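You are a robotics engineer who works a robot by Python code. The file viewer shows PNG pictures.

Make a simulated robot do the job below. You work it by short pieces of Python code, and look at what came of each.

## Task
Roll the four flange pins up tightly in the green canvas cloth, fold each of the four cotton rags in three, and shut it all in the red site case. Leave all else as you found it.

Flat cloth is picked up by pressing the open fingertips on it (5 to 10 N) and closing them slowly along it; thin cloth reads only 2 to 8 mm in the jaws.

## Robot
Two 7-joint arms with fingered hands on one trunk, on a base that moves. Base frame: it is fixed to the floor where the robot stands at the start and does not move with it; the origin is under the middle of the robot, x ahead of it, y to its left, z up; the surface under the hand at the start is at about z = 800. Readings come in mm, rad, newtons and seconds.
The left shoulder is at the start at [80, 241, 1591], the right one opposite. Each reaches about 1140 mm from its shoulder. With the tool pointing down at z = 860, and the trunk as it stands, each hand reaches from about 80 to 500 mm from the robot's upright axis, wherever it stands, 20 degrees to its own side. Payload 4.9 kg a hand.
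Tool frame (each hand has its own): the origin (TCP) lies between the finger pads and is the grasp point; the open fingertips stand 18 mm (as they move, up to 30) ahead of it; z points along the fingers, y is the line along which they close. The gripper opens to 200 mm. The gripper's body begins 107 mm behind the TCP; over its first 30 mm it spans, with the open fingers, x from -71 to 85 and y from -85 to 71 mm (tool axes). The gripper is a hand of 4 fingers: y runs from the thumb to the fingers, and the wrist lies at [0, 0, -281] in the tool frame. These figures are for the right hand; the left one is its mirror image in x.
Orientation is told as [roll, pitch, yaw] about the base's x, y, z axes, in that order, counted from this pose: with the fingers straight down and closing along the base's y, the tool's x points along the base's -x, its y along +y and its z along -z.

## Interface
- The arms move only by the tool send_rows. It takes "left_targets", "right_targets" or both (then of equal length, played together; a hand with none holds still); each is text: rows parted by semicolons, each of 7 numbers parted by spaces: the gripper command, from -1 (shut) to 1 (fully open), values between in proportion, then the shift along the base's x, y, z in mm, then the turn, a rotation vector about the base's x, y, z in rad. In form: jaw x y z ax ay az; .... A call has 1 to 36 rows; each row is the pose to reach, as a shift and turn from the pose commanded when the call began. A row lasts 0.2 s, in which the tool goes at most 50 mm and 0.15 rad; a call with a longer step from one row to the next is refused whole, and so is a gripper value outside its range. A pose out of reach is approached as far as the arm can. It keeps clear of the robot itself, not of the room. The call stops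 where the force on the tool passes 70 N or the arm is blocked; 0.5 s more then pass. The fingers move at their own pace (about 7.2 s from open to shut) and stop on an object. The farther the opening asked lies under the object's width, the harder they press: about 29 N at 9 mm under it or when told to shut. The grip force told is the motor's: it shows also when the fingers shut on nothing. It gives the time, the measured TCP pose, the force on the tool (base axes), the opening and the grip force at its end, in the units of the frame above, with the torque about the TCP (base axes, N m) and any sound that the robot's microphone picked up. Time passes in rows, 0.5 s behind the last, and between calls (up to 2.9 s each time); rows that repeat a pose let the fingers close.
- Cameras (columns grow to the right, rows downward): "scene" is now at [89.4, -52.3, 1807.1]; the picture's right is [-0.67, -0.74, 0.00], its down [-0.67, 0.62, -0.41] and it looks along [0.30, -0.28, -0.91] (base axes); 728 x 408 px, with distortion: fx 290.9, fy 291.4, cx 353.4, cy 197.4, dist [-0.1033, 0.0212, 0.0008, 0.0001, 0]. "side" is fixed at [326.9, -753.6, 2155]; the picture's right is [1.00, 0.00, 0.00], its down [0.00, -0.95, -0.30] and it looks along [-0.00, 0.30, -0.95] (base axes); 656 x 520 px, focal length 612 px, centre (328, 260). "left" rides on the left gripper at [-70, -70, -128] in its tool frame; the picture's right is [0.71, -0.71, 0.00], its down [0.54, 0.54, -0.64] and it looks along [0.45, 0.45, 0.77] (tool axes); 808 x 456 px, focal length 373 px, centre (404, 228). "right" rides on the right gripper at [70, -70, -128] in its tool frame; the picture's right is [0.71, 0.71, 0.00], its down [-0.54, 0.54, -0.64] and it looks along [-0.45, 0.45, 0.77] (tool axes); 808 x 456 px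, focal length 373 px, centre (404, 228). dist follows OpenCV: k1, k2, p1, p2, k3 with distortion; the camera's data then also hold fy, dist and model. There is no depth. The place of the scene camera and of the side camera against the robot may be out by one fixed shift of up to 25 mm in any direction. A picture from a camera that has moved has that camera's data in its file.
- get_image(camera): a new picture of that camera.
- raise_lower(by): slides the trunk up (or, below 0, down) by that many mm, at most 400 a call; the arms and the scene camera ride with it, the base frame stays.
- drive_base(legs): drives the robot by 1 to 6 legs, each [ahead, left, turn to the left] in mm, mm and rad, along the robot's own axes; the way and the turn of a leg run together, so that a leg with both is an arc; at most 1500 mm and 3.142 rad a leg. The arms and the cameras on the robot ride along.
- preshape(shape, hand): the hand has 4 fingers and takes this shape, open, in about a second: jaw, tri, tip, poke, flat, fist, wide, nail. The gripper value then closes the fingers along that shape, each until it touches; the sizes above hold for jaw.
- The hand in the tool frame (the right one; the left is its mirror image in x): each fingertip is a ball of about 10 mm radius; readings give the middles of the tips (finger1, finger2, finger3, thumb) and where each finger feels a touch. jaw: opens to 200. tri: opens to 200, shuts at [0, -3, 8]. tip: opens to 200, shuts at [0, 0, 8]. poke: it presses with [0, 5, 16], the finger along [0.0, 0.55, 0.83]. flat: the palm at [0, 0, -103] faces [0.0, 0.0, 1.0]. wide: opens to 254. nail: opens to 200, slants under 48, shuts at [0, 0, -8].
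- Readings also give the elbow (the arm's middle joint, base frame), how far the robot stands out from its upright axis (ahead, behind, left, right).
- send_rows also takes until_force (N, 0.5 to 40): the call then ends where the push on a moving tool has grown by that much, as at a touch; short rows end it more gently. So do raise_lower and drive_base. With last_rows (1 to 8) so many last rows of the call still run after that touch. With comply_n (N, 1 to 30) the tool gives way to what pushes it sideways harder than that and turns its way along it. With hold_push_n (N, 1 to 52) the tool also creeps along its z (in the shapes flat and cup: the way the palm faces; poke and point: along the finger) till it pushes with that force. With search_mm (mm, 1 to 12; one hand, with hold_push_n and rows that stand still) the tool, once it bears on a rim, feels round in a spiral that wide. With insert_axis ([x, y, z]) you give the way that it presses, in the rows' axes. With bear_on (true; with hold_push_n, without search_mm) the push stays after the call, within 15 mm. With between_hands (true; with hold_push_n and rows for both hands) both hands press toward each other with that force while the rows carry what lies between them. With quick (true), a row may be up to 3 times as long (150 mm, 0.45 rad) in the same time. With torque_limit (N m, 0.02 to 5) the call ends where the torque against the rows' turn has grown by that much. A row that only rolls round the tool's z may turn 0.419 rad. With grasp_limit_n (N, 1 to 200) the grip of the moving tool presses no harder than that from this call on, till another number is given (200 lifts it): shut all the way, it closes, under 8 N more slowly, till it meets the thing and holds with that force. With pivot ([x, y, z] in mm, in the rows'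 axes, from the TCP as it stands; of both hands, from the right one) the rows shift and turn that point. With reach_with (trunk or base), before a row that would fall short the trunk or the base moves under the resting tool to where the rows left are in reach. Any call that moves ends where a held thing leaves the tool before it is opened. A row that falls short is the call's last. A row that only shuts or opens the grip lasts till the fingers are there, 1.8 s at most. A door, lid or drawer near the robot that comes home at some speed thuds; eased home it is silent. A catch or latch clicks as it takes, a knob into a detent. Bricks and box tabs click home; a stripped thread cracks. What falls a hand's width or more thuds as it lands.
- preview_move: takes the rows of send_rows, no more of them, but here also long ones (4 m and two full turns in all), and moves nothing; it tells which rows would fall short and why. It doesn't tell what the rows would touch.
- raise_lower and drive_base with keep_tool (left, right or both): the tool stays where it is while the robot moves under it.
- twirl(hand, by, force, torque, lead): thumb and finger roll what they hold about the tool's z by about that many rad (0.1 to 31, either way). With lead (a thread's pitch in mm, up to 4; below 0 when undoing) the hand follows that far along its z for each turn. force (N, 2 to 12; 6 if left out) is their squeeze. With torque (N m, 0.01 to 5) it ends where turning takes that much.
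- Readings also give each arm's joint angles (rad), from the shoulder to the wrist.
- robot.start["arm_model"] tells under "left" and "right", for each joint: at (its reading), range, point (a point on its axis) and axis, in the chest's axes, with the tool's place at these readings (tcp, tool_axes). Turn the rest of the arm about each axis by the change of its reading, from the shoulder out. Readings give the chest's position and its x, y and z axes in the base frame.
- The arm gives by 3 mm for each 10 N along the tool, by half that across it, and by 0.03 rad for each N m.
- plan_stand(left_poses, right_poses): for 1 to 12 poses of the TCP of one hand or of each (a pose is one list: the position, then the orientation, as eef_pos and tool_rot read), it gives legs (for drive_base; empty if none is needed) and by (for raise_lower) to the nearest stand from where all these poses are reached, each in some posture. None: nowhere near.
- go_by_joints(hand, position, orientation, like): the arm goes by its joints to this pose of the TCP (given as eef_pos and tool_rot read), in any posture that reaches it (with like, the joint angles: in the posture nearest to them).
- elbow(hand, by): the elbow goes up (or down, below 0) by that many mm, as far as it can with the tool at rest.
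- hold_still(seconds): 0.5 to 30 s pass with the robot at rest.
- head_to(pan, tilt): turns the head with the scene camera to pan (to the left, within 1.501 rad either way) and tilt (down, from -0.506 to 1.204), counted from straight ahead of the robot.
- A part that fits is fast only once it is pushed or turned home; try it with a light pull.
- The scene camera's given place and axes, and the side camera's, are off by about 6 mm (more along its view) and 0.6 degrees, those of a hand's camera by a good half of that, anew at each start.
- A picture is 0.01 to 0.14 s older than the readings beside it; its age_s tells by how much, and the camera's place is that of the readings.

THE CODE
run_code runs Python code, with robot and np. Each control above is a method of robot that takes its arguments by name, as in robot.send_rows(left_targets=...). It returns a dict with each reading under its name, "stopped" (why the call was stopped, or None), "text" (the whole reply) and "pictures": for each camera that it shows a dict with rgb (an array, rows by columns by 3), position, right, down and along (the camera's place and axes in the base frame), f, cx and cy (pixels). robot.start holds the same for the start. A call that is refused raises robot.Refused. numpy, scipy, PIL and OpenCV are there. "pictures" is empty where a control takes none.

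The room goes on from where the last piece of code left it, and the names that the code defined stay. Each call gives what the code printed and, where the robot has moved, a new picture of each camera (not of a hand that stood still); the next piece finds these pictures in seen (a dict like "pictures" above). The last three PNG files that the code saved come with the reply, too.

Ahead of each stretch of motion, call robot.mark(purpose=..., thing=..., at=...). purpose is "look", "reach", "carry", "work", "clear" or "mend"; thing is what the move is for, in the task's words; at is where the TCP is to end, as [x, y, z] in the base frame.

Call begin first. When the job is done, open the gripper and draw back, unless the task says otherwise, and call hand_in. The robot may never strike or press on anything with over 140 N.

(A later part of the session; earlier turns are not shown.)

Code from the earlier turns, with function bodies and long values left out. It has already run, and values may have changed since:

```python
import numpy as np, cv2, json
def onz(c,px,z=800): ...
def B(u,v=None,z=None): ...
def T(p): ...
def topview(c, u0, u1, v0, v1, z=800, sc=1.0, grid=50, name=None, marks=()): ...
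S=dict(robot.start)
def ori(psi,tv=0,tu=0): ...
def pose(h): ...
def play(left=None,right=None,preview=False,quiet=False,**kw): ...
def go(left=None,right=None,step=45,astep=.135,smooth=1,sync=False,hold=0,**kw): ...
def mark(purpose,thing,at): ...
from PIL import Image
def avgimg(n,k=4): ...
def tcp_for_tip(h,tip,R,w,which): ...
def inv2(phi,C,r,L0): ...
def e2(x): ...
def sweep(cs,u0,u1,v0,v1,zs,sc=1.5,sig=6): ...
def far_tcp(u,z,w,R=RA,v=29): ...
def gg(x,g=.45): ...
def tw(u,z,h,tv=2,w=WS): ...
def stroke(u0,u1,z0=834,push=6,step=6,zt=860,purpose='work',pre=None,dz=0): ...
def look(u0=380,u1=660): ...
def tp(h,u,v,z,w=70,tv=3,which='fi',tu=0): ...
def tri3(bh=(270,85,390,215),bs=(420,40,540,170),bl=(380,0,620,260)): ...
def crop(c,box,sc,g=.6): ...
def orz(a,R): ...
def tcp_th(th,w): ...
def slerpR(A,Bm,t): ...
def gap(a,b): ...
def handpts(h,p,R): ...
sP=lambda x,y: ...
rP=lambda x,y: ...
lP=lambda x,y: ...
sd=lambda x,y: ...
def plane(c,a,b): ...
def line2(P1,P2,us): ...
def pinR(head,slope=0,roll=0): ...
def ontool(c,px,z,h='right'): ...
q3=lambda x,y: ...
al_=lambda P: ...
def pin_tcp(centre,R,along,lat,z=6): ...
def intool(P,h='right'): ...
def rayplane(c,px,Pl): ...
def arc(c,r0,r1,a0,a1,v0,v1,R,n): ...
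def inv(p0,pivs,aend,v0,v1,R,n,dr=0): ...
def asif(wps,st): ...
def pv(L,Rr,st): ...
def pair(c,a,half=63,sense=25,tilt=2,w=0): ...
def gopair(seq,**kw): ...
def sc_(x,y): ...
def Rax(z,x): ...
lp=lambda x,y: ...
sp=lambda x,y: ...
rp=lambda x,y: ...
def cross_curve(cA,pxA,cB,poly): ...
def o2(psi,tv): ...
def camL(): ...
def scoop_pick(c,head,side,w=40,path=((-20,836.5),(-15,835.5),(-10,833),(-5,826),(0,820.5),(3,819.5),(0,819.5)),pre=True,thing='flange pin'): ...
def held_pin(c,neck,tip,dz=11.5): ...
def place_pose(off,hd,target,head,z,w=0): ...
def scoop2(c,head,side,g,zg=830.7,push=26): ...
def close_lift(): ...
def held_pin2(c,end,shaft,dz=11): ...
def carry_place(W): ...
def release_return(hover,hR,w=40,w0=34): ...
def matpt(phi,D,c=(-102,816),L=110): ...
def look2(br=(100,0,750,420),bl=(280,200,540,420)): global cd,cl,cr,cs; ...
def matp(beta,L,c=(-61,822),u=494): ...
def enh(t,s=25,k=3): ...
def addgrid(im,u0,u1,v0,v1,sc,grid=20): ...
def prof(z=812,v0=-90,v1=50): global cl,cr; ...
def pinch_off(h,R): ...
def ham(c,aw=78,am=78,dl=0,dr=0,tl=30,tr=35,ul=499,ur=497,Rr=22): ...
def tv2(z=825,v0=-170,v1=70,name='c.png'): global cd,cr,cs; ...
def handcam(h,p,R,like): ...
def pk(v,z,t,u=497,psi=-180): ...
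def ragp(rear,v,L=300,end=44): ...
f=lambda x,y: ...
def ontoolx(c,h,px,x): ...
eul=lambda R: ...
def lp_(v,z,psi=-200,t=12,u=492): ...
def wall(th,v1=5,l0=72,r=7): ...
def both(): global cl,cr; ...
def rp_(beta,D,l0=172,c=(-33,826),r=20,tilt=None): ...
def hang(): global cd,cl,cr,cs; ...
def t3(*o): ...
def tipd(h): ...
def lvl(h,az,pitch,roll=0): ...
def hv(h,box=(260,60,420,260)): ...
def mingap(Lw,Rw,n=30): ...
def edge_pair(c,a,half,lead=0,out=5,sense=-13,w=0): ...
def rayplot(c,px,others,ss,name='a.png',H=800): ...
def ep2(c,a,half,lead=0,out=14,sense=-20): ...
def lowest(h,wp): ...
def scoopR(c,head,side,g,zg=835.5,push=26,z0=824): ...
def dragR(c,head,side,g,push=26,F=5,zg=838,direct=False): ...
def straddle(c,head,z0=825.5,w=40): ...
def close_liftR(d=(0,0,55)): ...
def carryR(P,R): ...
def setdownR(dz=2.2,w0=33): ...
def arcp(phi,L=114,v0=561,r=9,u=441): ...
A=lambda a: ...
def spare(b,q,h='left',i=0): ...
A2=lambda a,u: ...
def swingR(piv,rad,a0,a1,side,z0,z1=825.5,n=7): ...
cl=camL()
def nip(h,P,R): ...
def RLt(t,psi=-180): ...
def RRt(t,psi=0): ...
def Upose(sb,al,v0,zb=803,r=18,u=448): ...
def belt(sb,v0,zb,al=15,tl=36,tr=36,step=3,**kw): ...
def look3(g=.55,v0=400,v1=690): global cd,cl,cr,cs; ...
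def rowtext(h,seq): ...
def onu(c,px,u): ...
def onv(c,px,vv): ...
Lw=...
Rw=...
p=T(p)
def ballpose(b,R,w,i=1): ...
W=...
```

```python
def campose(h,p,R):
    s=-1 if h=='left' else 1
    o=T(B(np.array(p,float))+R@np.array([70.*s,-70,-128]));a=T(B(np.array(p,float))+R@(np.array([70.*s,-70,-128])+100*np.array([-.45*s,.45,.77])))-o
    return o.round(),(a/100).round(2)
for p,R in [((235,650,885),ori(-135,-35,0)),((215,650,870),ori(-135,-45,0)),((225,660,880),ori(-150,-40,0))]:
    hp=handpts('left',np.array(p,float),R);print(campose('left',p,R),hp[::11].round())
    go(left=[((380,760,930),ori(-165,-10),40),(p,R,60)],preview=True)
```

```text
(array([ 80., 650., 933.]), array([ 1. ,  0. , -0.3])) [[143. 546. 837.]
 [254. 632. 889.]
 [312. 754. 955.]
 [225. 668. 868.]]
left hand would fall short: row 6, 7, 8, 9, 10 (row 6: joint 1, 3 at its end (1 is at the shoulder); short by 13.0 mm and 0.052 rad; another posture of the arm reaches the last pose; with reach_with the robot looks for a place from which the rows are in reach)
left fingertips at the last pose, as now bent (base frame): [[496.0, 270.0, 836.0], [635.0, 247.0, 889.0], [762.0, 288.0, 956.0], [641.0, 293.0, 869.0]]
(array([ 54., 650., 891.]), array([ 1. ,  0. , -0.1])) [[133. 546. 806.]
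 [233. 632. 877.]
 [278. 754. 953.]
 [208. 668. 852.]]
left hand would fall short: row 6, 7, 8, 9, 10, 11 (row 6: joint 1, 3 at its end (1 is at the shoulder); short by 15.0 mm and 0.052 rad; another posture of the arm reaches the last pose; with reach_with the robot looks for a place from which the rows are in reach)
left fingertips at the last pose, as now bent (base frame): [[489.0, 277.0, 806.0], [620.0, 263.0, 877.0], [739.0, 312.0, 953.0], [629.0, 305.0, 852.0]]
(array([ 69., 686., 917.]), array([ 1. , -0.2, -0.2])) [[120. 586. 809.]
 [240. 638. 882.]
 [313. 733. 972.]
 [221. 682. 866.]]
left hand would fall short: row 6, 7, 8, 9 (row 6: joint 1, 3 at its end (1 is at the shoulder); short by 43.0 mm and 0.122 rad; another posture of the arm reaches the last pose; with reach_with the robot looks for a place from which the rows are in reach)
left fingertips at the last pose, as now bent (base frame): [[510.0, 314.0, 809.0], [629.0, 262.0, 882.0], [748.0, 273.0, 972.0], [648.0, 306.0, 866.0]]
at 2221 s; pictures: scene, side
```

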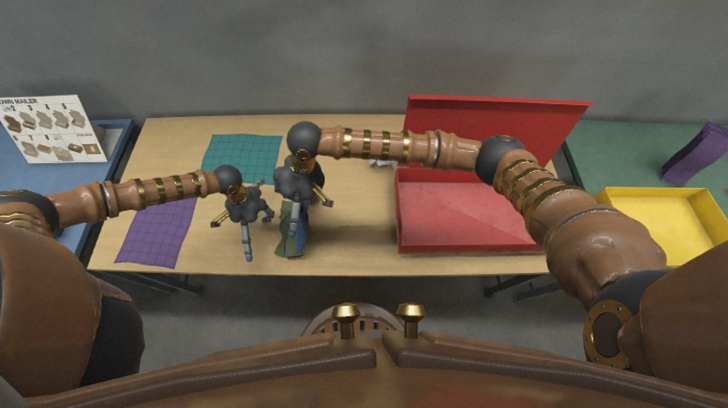

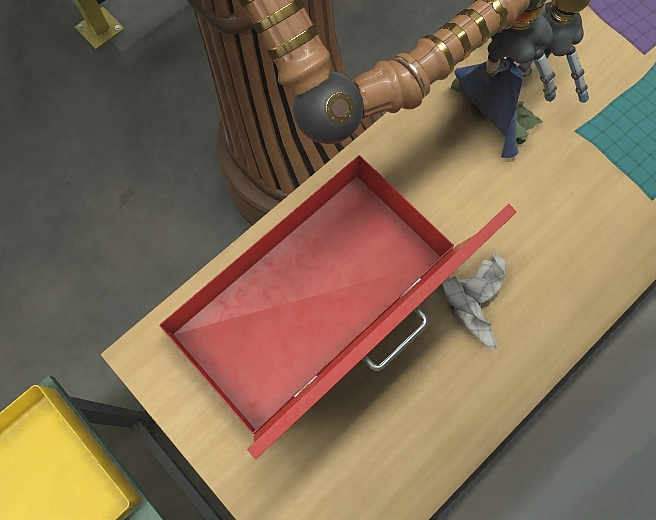

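```python
mark('work','green canvas cloth',(448,620,1090))
Lw=[((405,795,885),ori(-170,0,-15),30)]
Rw=[nip('right',(448,585,1052),RRt(12)),nip('right',(448,622,1082),RRt(10))]
r=go(left=Lw,right=Rw,step=4.5,astep=.04,hold=3)
look3(v0=500,v1=790)
Image.fromarray(gg(cl['rgb'][40:400,40:520],.5)).resize((1440,1080),Image.BICUBIC).save('c.png')
```

```text
> left_mean force: [-1.2, 0.18, -0.8]
  > right_mean force: [-1.51, -0.63, -5.02]
  > left joints allow a turn about the tool's z of: [2.094, -4.363]
  > right joints allow a turn about the tool's z of: [3.491, -3.142]
left T [405.1 795.  885.3] psi,tv,tu [-170.2   -0.2  -15. ] F [-1.  -0.7 -0.8] w 30.9 g 0.0 q [1.46, 1.19, -2.3, 1.71, 1.28, -0.85, -1.0]
right T [ 449.2  623.5 1086.4] psi,tv,tu [ 0.  -0.2 10. ] F [-0.6 -1.5 -5. ] w 16.2 g 23.9 q [0.05, 1.01, -1.55, 1.65, 1.0, -1.45, 0.01]
t 2225.2 stand [ -47.3  372.     0.3 1600.9]
tipd 50.2 18.9 nips [405.2 792.9 877.4] [ 448.7  621.6 1082.4]
at 2227 s; pictures: scene, right, left, side, a.png, b.png, c.png
```

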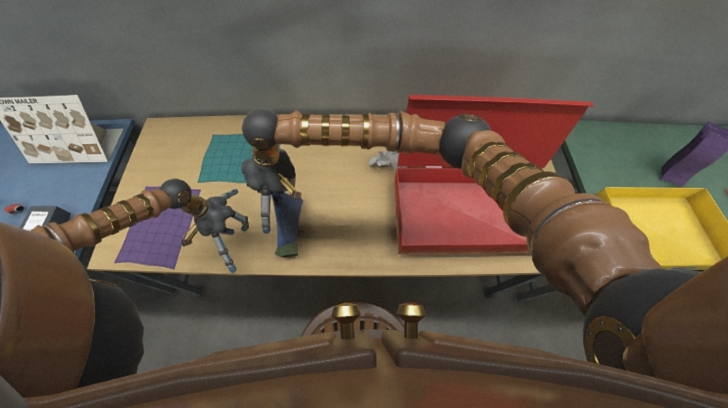

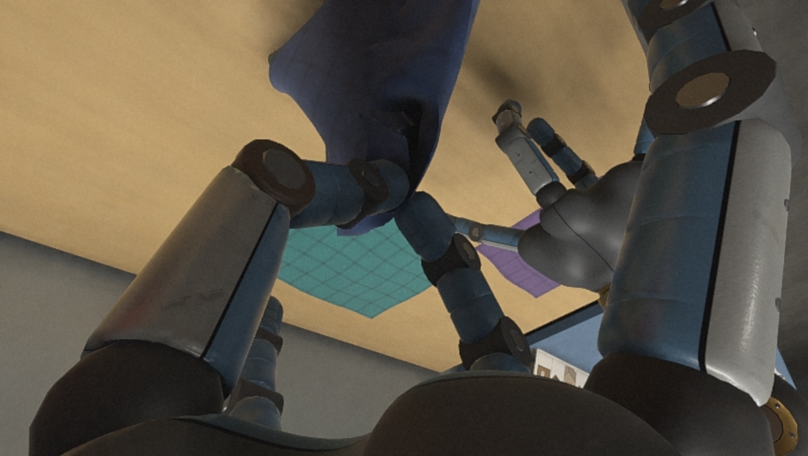

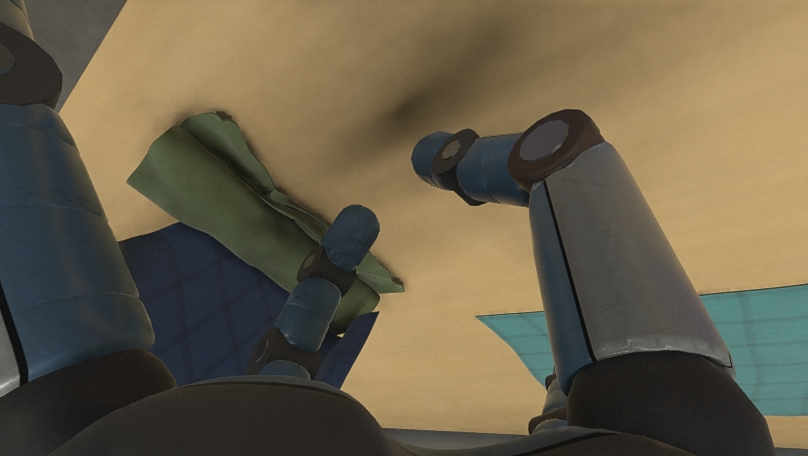

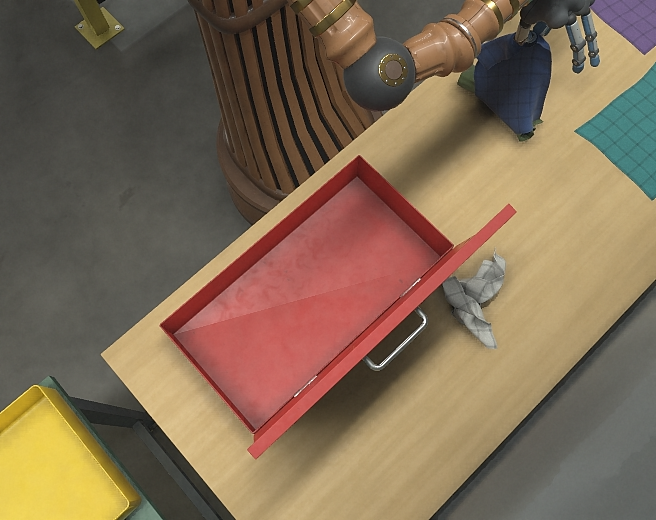

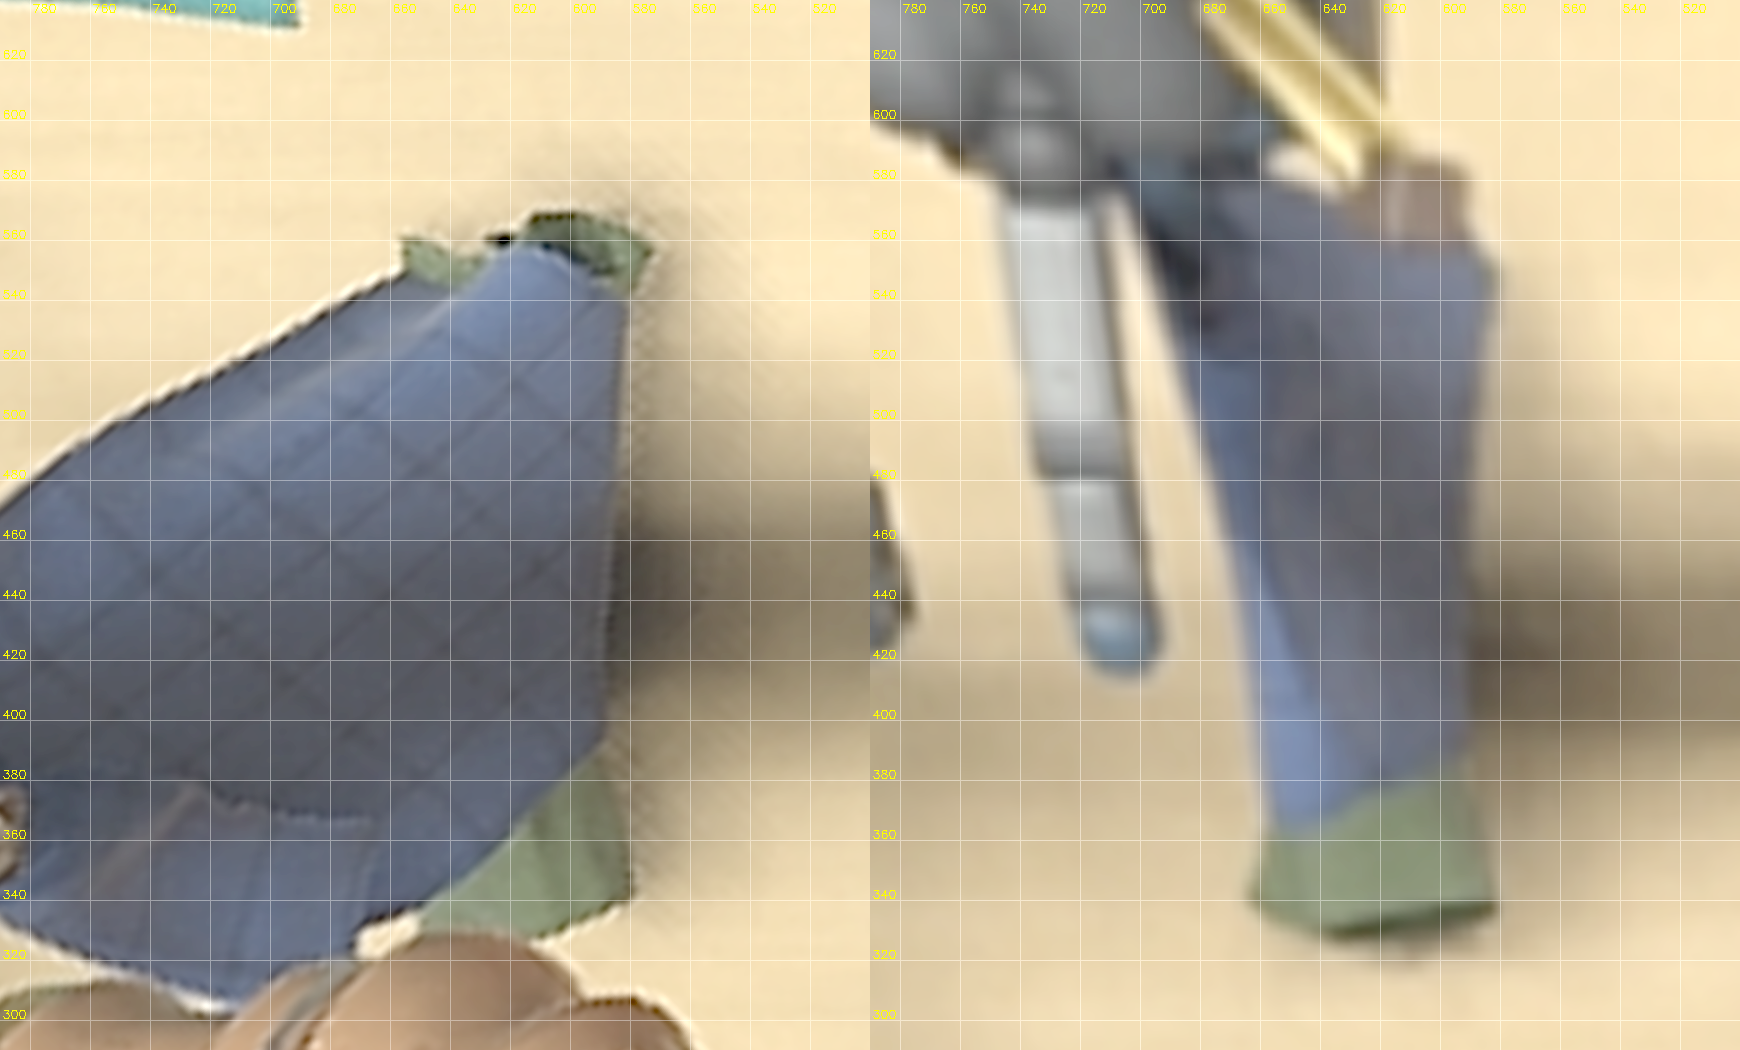

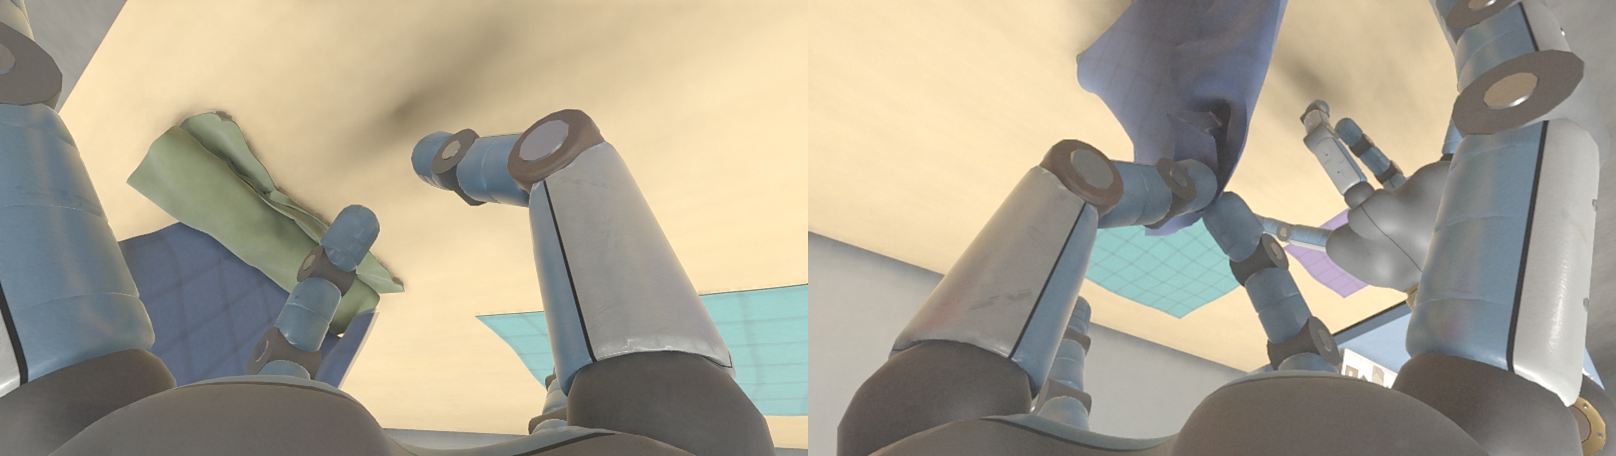

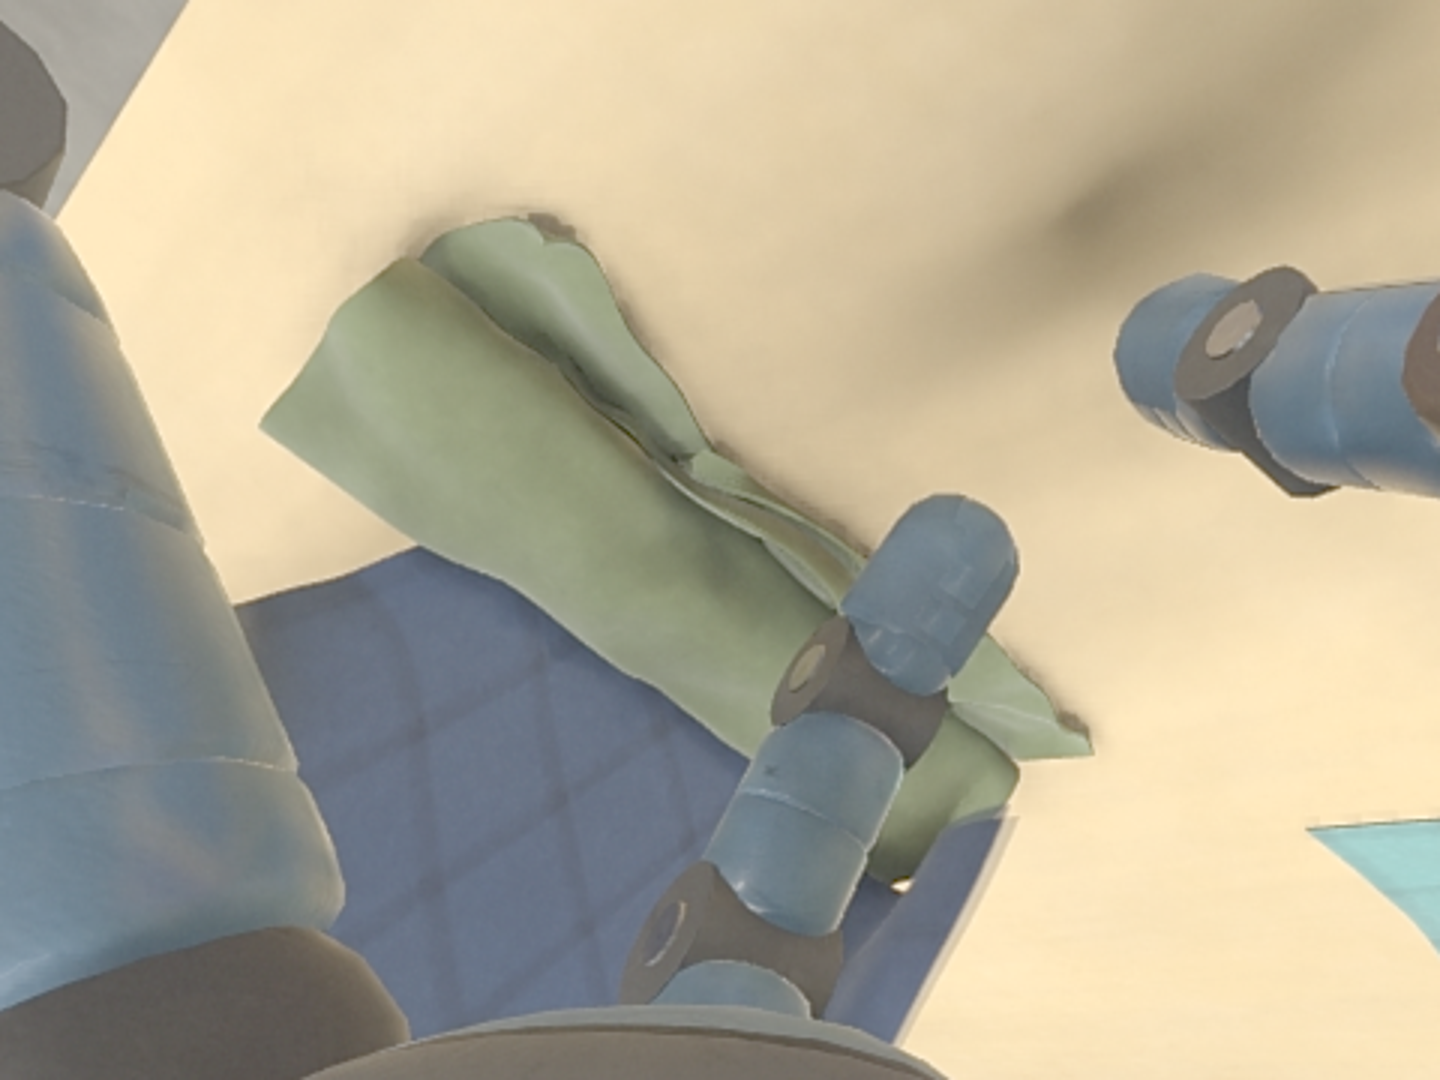

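```python
mark('work','green canvas cloth',(448,670,1110))
Rw=[nip('right',(448,668,1104),RRt(14))]
Lw=[((400,815,885),ori(-170,0,-18),30)]
print(min(mingap(Lw,Rw)))
r=go(left=Lw,right=Rw,step=4,astep=.04,hold=3)
look3(v0=500,v1=790)
Image.fromarray(gg(cl['rgb'][40:400,40:520],.5)).resize((1440,1080),Image.BICUBIC).save('c.png')
```

```text
(162, 270)
  > left_mean force: [0.03, 0.38, -0.8]
  > right_mean force: [-0.72, -0.7, -3.02]
  > left joints allow a turn about the tool's z of: [1.745, -4.363]
  > right joints allow a turn about the tool's z of: [3.491, -3.142]
left T [400.3 814.4 884.6] psi,tv,tu [-170.    0.  -18.] F [-0.3  0.3 -0.8] w 30.9 g 0.1 q [1.5, 1.19, -2.28, 1.66, 1.4, -0.85, -1.15]
right T [ 448.4  669.7 1108.5] psi,tv,tu [ 0.   0.3 13.9] F [ 0.  -0.8 -3. ] w 16.2 g 24.2 q [-0.02, 1.02, -1.49, 1.6, 1.02, -1.41, 0.02]
t 2230.7 stand [ -47.3  372.     0.3 1601.1]
tipd 50.2 18.9 nips [400.4 811.9 876.8] [ 447.9  668.1 1104.3]
at 2231 s; pictures: scene, right, left, side, a.png, b.png, c.png
```

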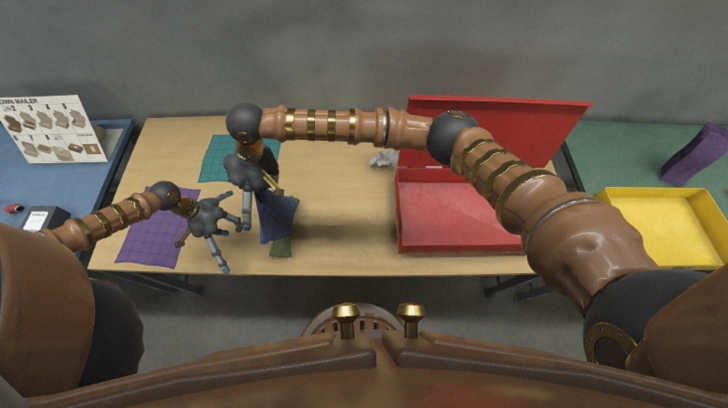

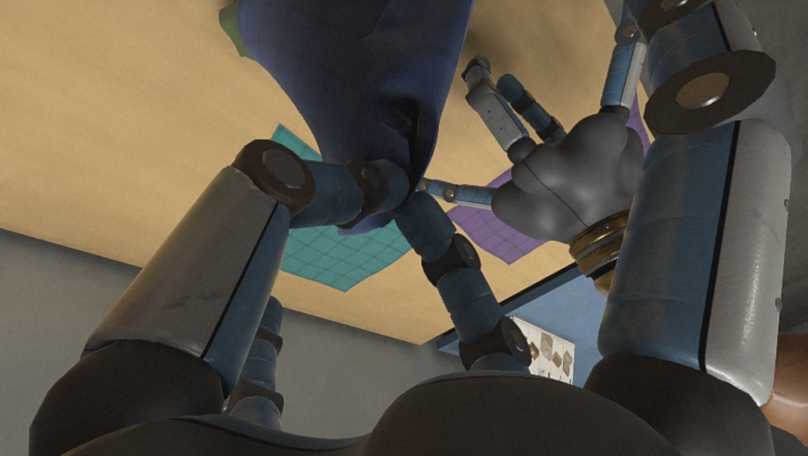

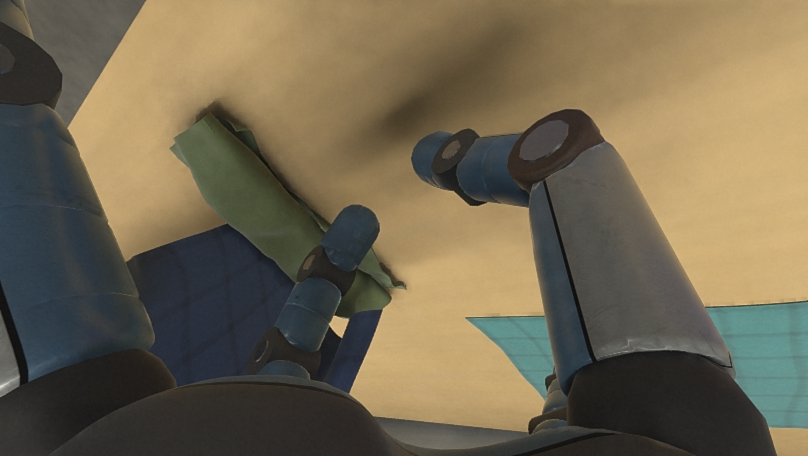

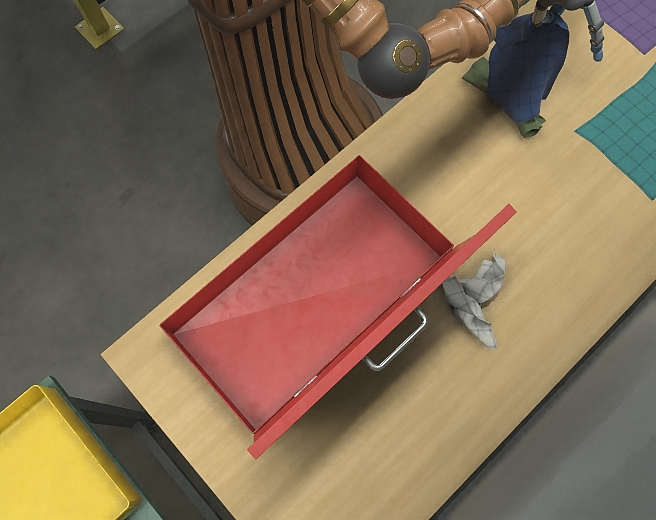

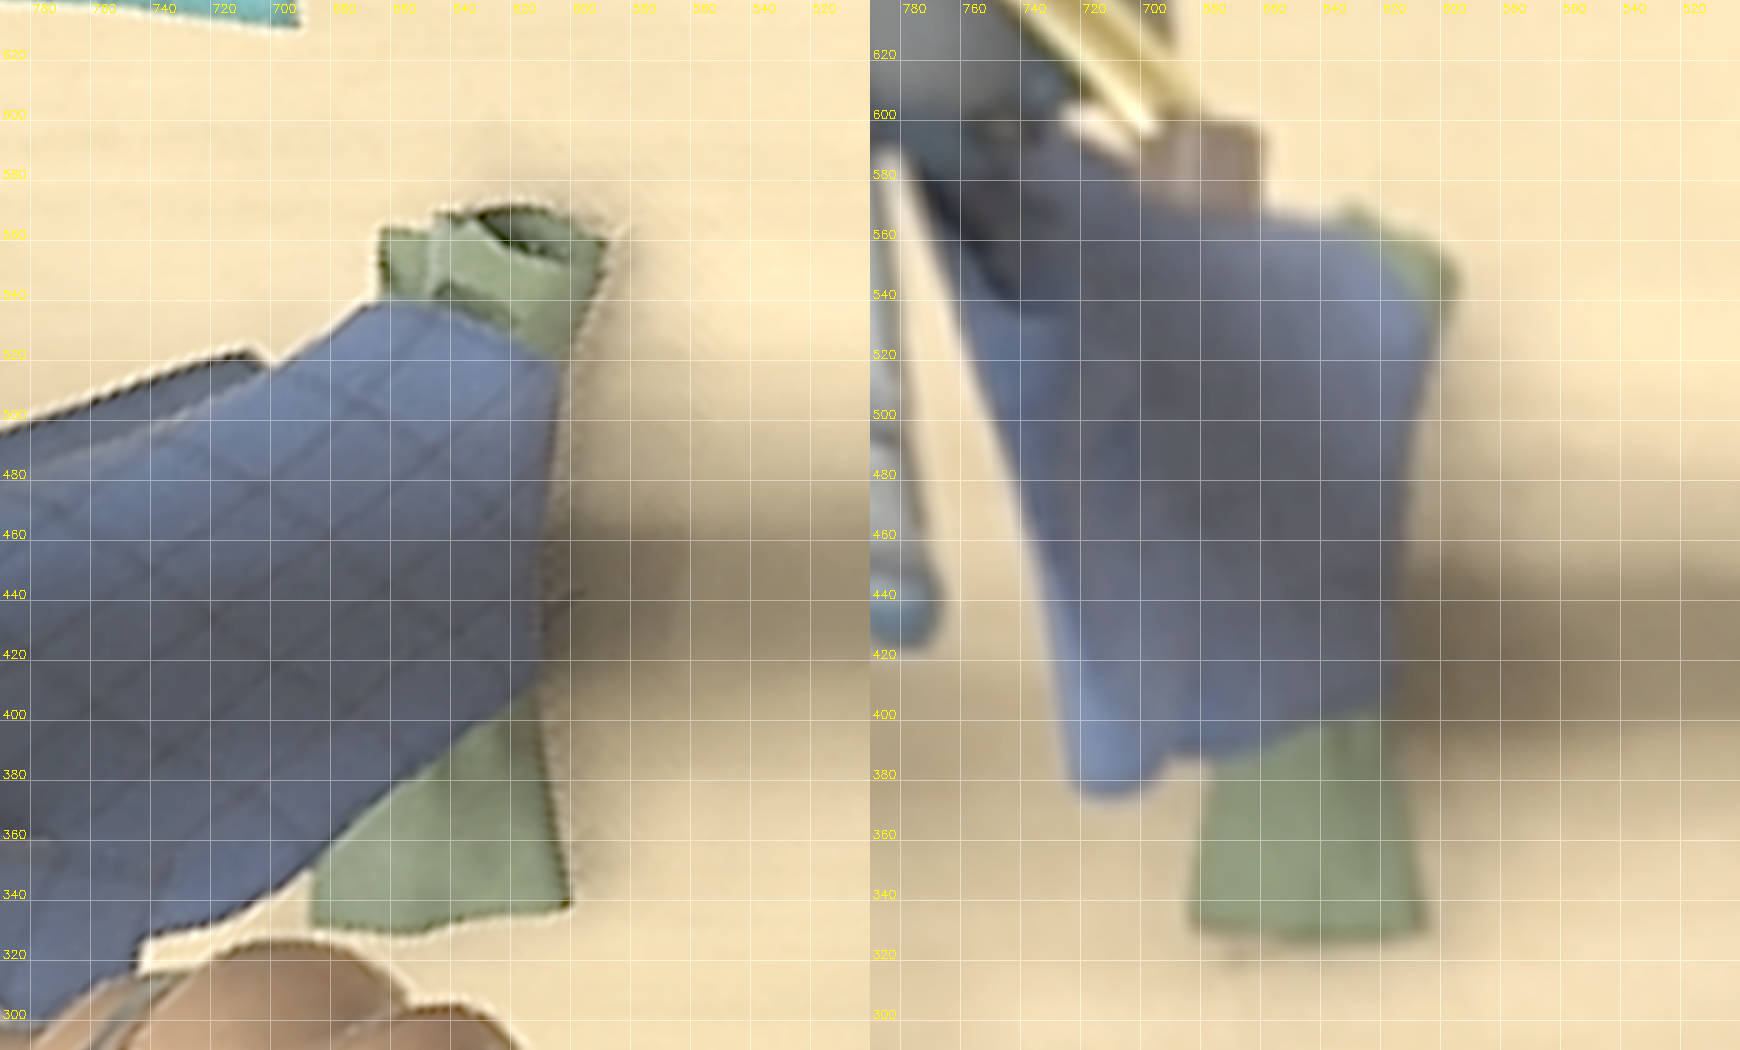

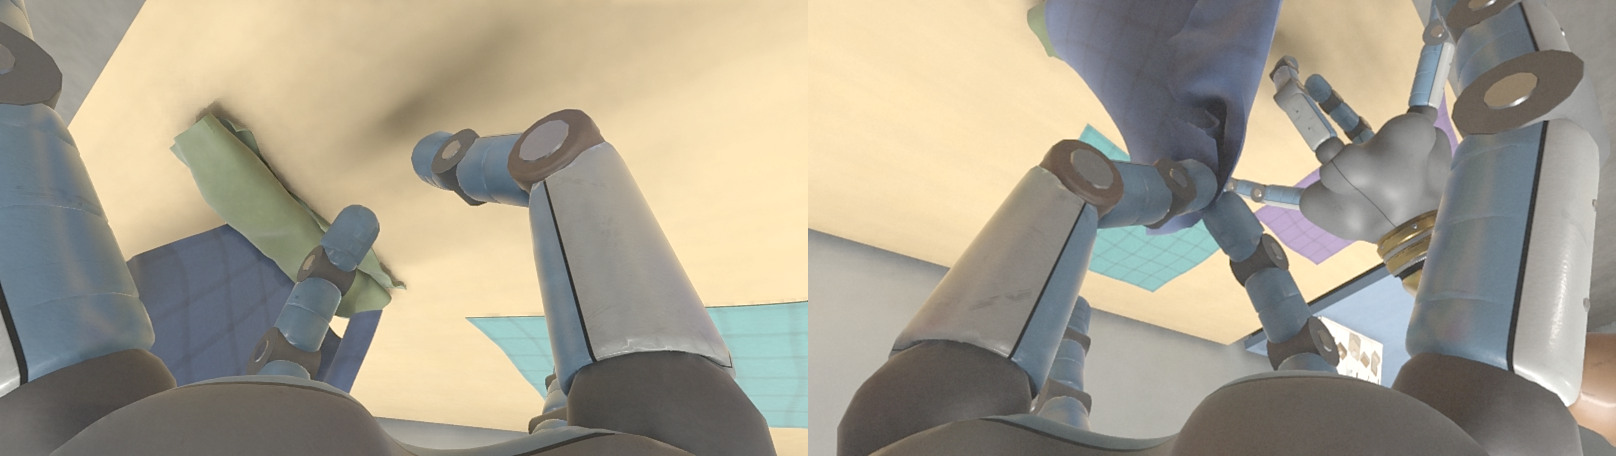

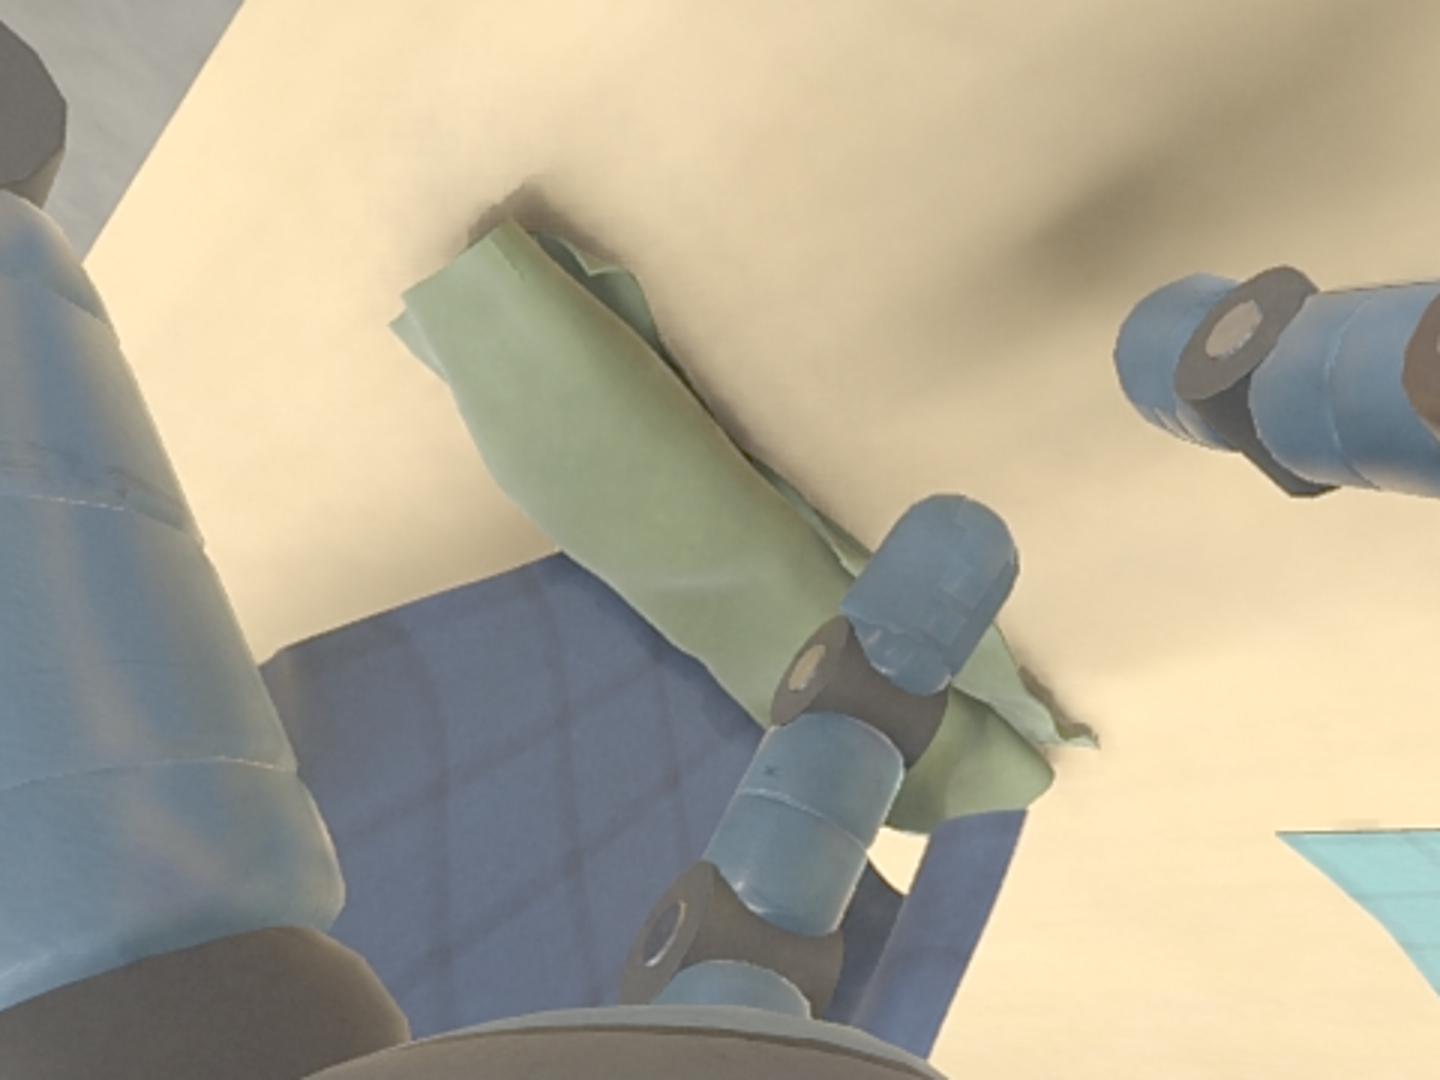

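```python
mark('work','green canvas cloth',(448,700,1132))
Rw=[nip('right',(448,698,1127),RRt(16))]
r=go(right=Rw,step=4,astep=.04,hold=3)
look3(v0=520,v1=810)
Image.fromarray(gg(cl['rgb'][40:400,40:520],.5)).resize((1440,1080),Image.BICUBIC).save('c.png')
```

```text
> left_mean force: [-0.01, 0.37, -0.81]
  > right_mean force: [-0.54, -0.21, -1.11]
  > right joints allow a turn about the tool's z of: [3.316, -3.142]
right T [ 448.   700.1 1131.3] psi,tv,tu [ 0.2 -0.4 16.1] F [-0.1 -0.5 -0.9] w 16.2 g 23.9 q [-0.08, 1.04, -1.45, 1.58, 1.02, -1.4, 0.03]
t 2234.5 stand [ -47.3  372.     0.3 1601.1]
tipd 50.2 18.9 nips [400.4 811.9 876.8] [ 447.5  698.7 1127.1]
at 2238 s; pictures: scene, right, side, a.png, b.png, c.png
```

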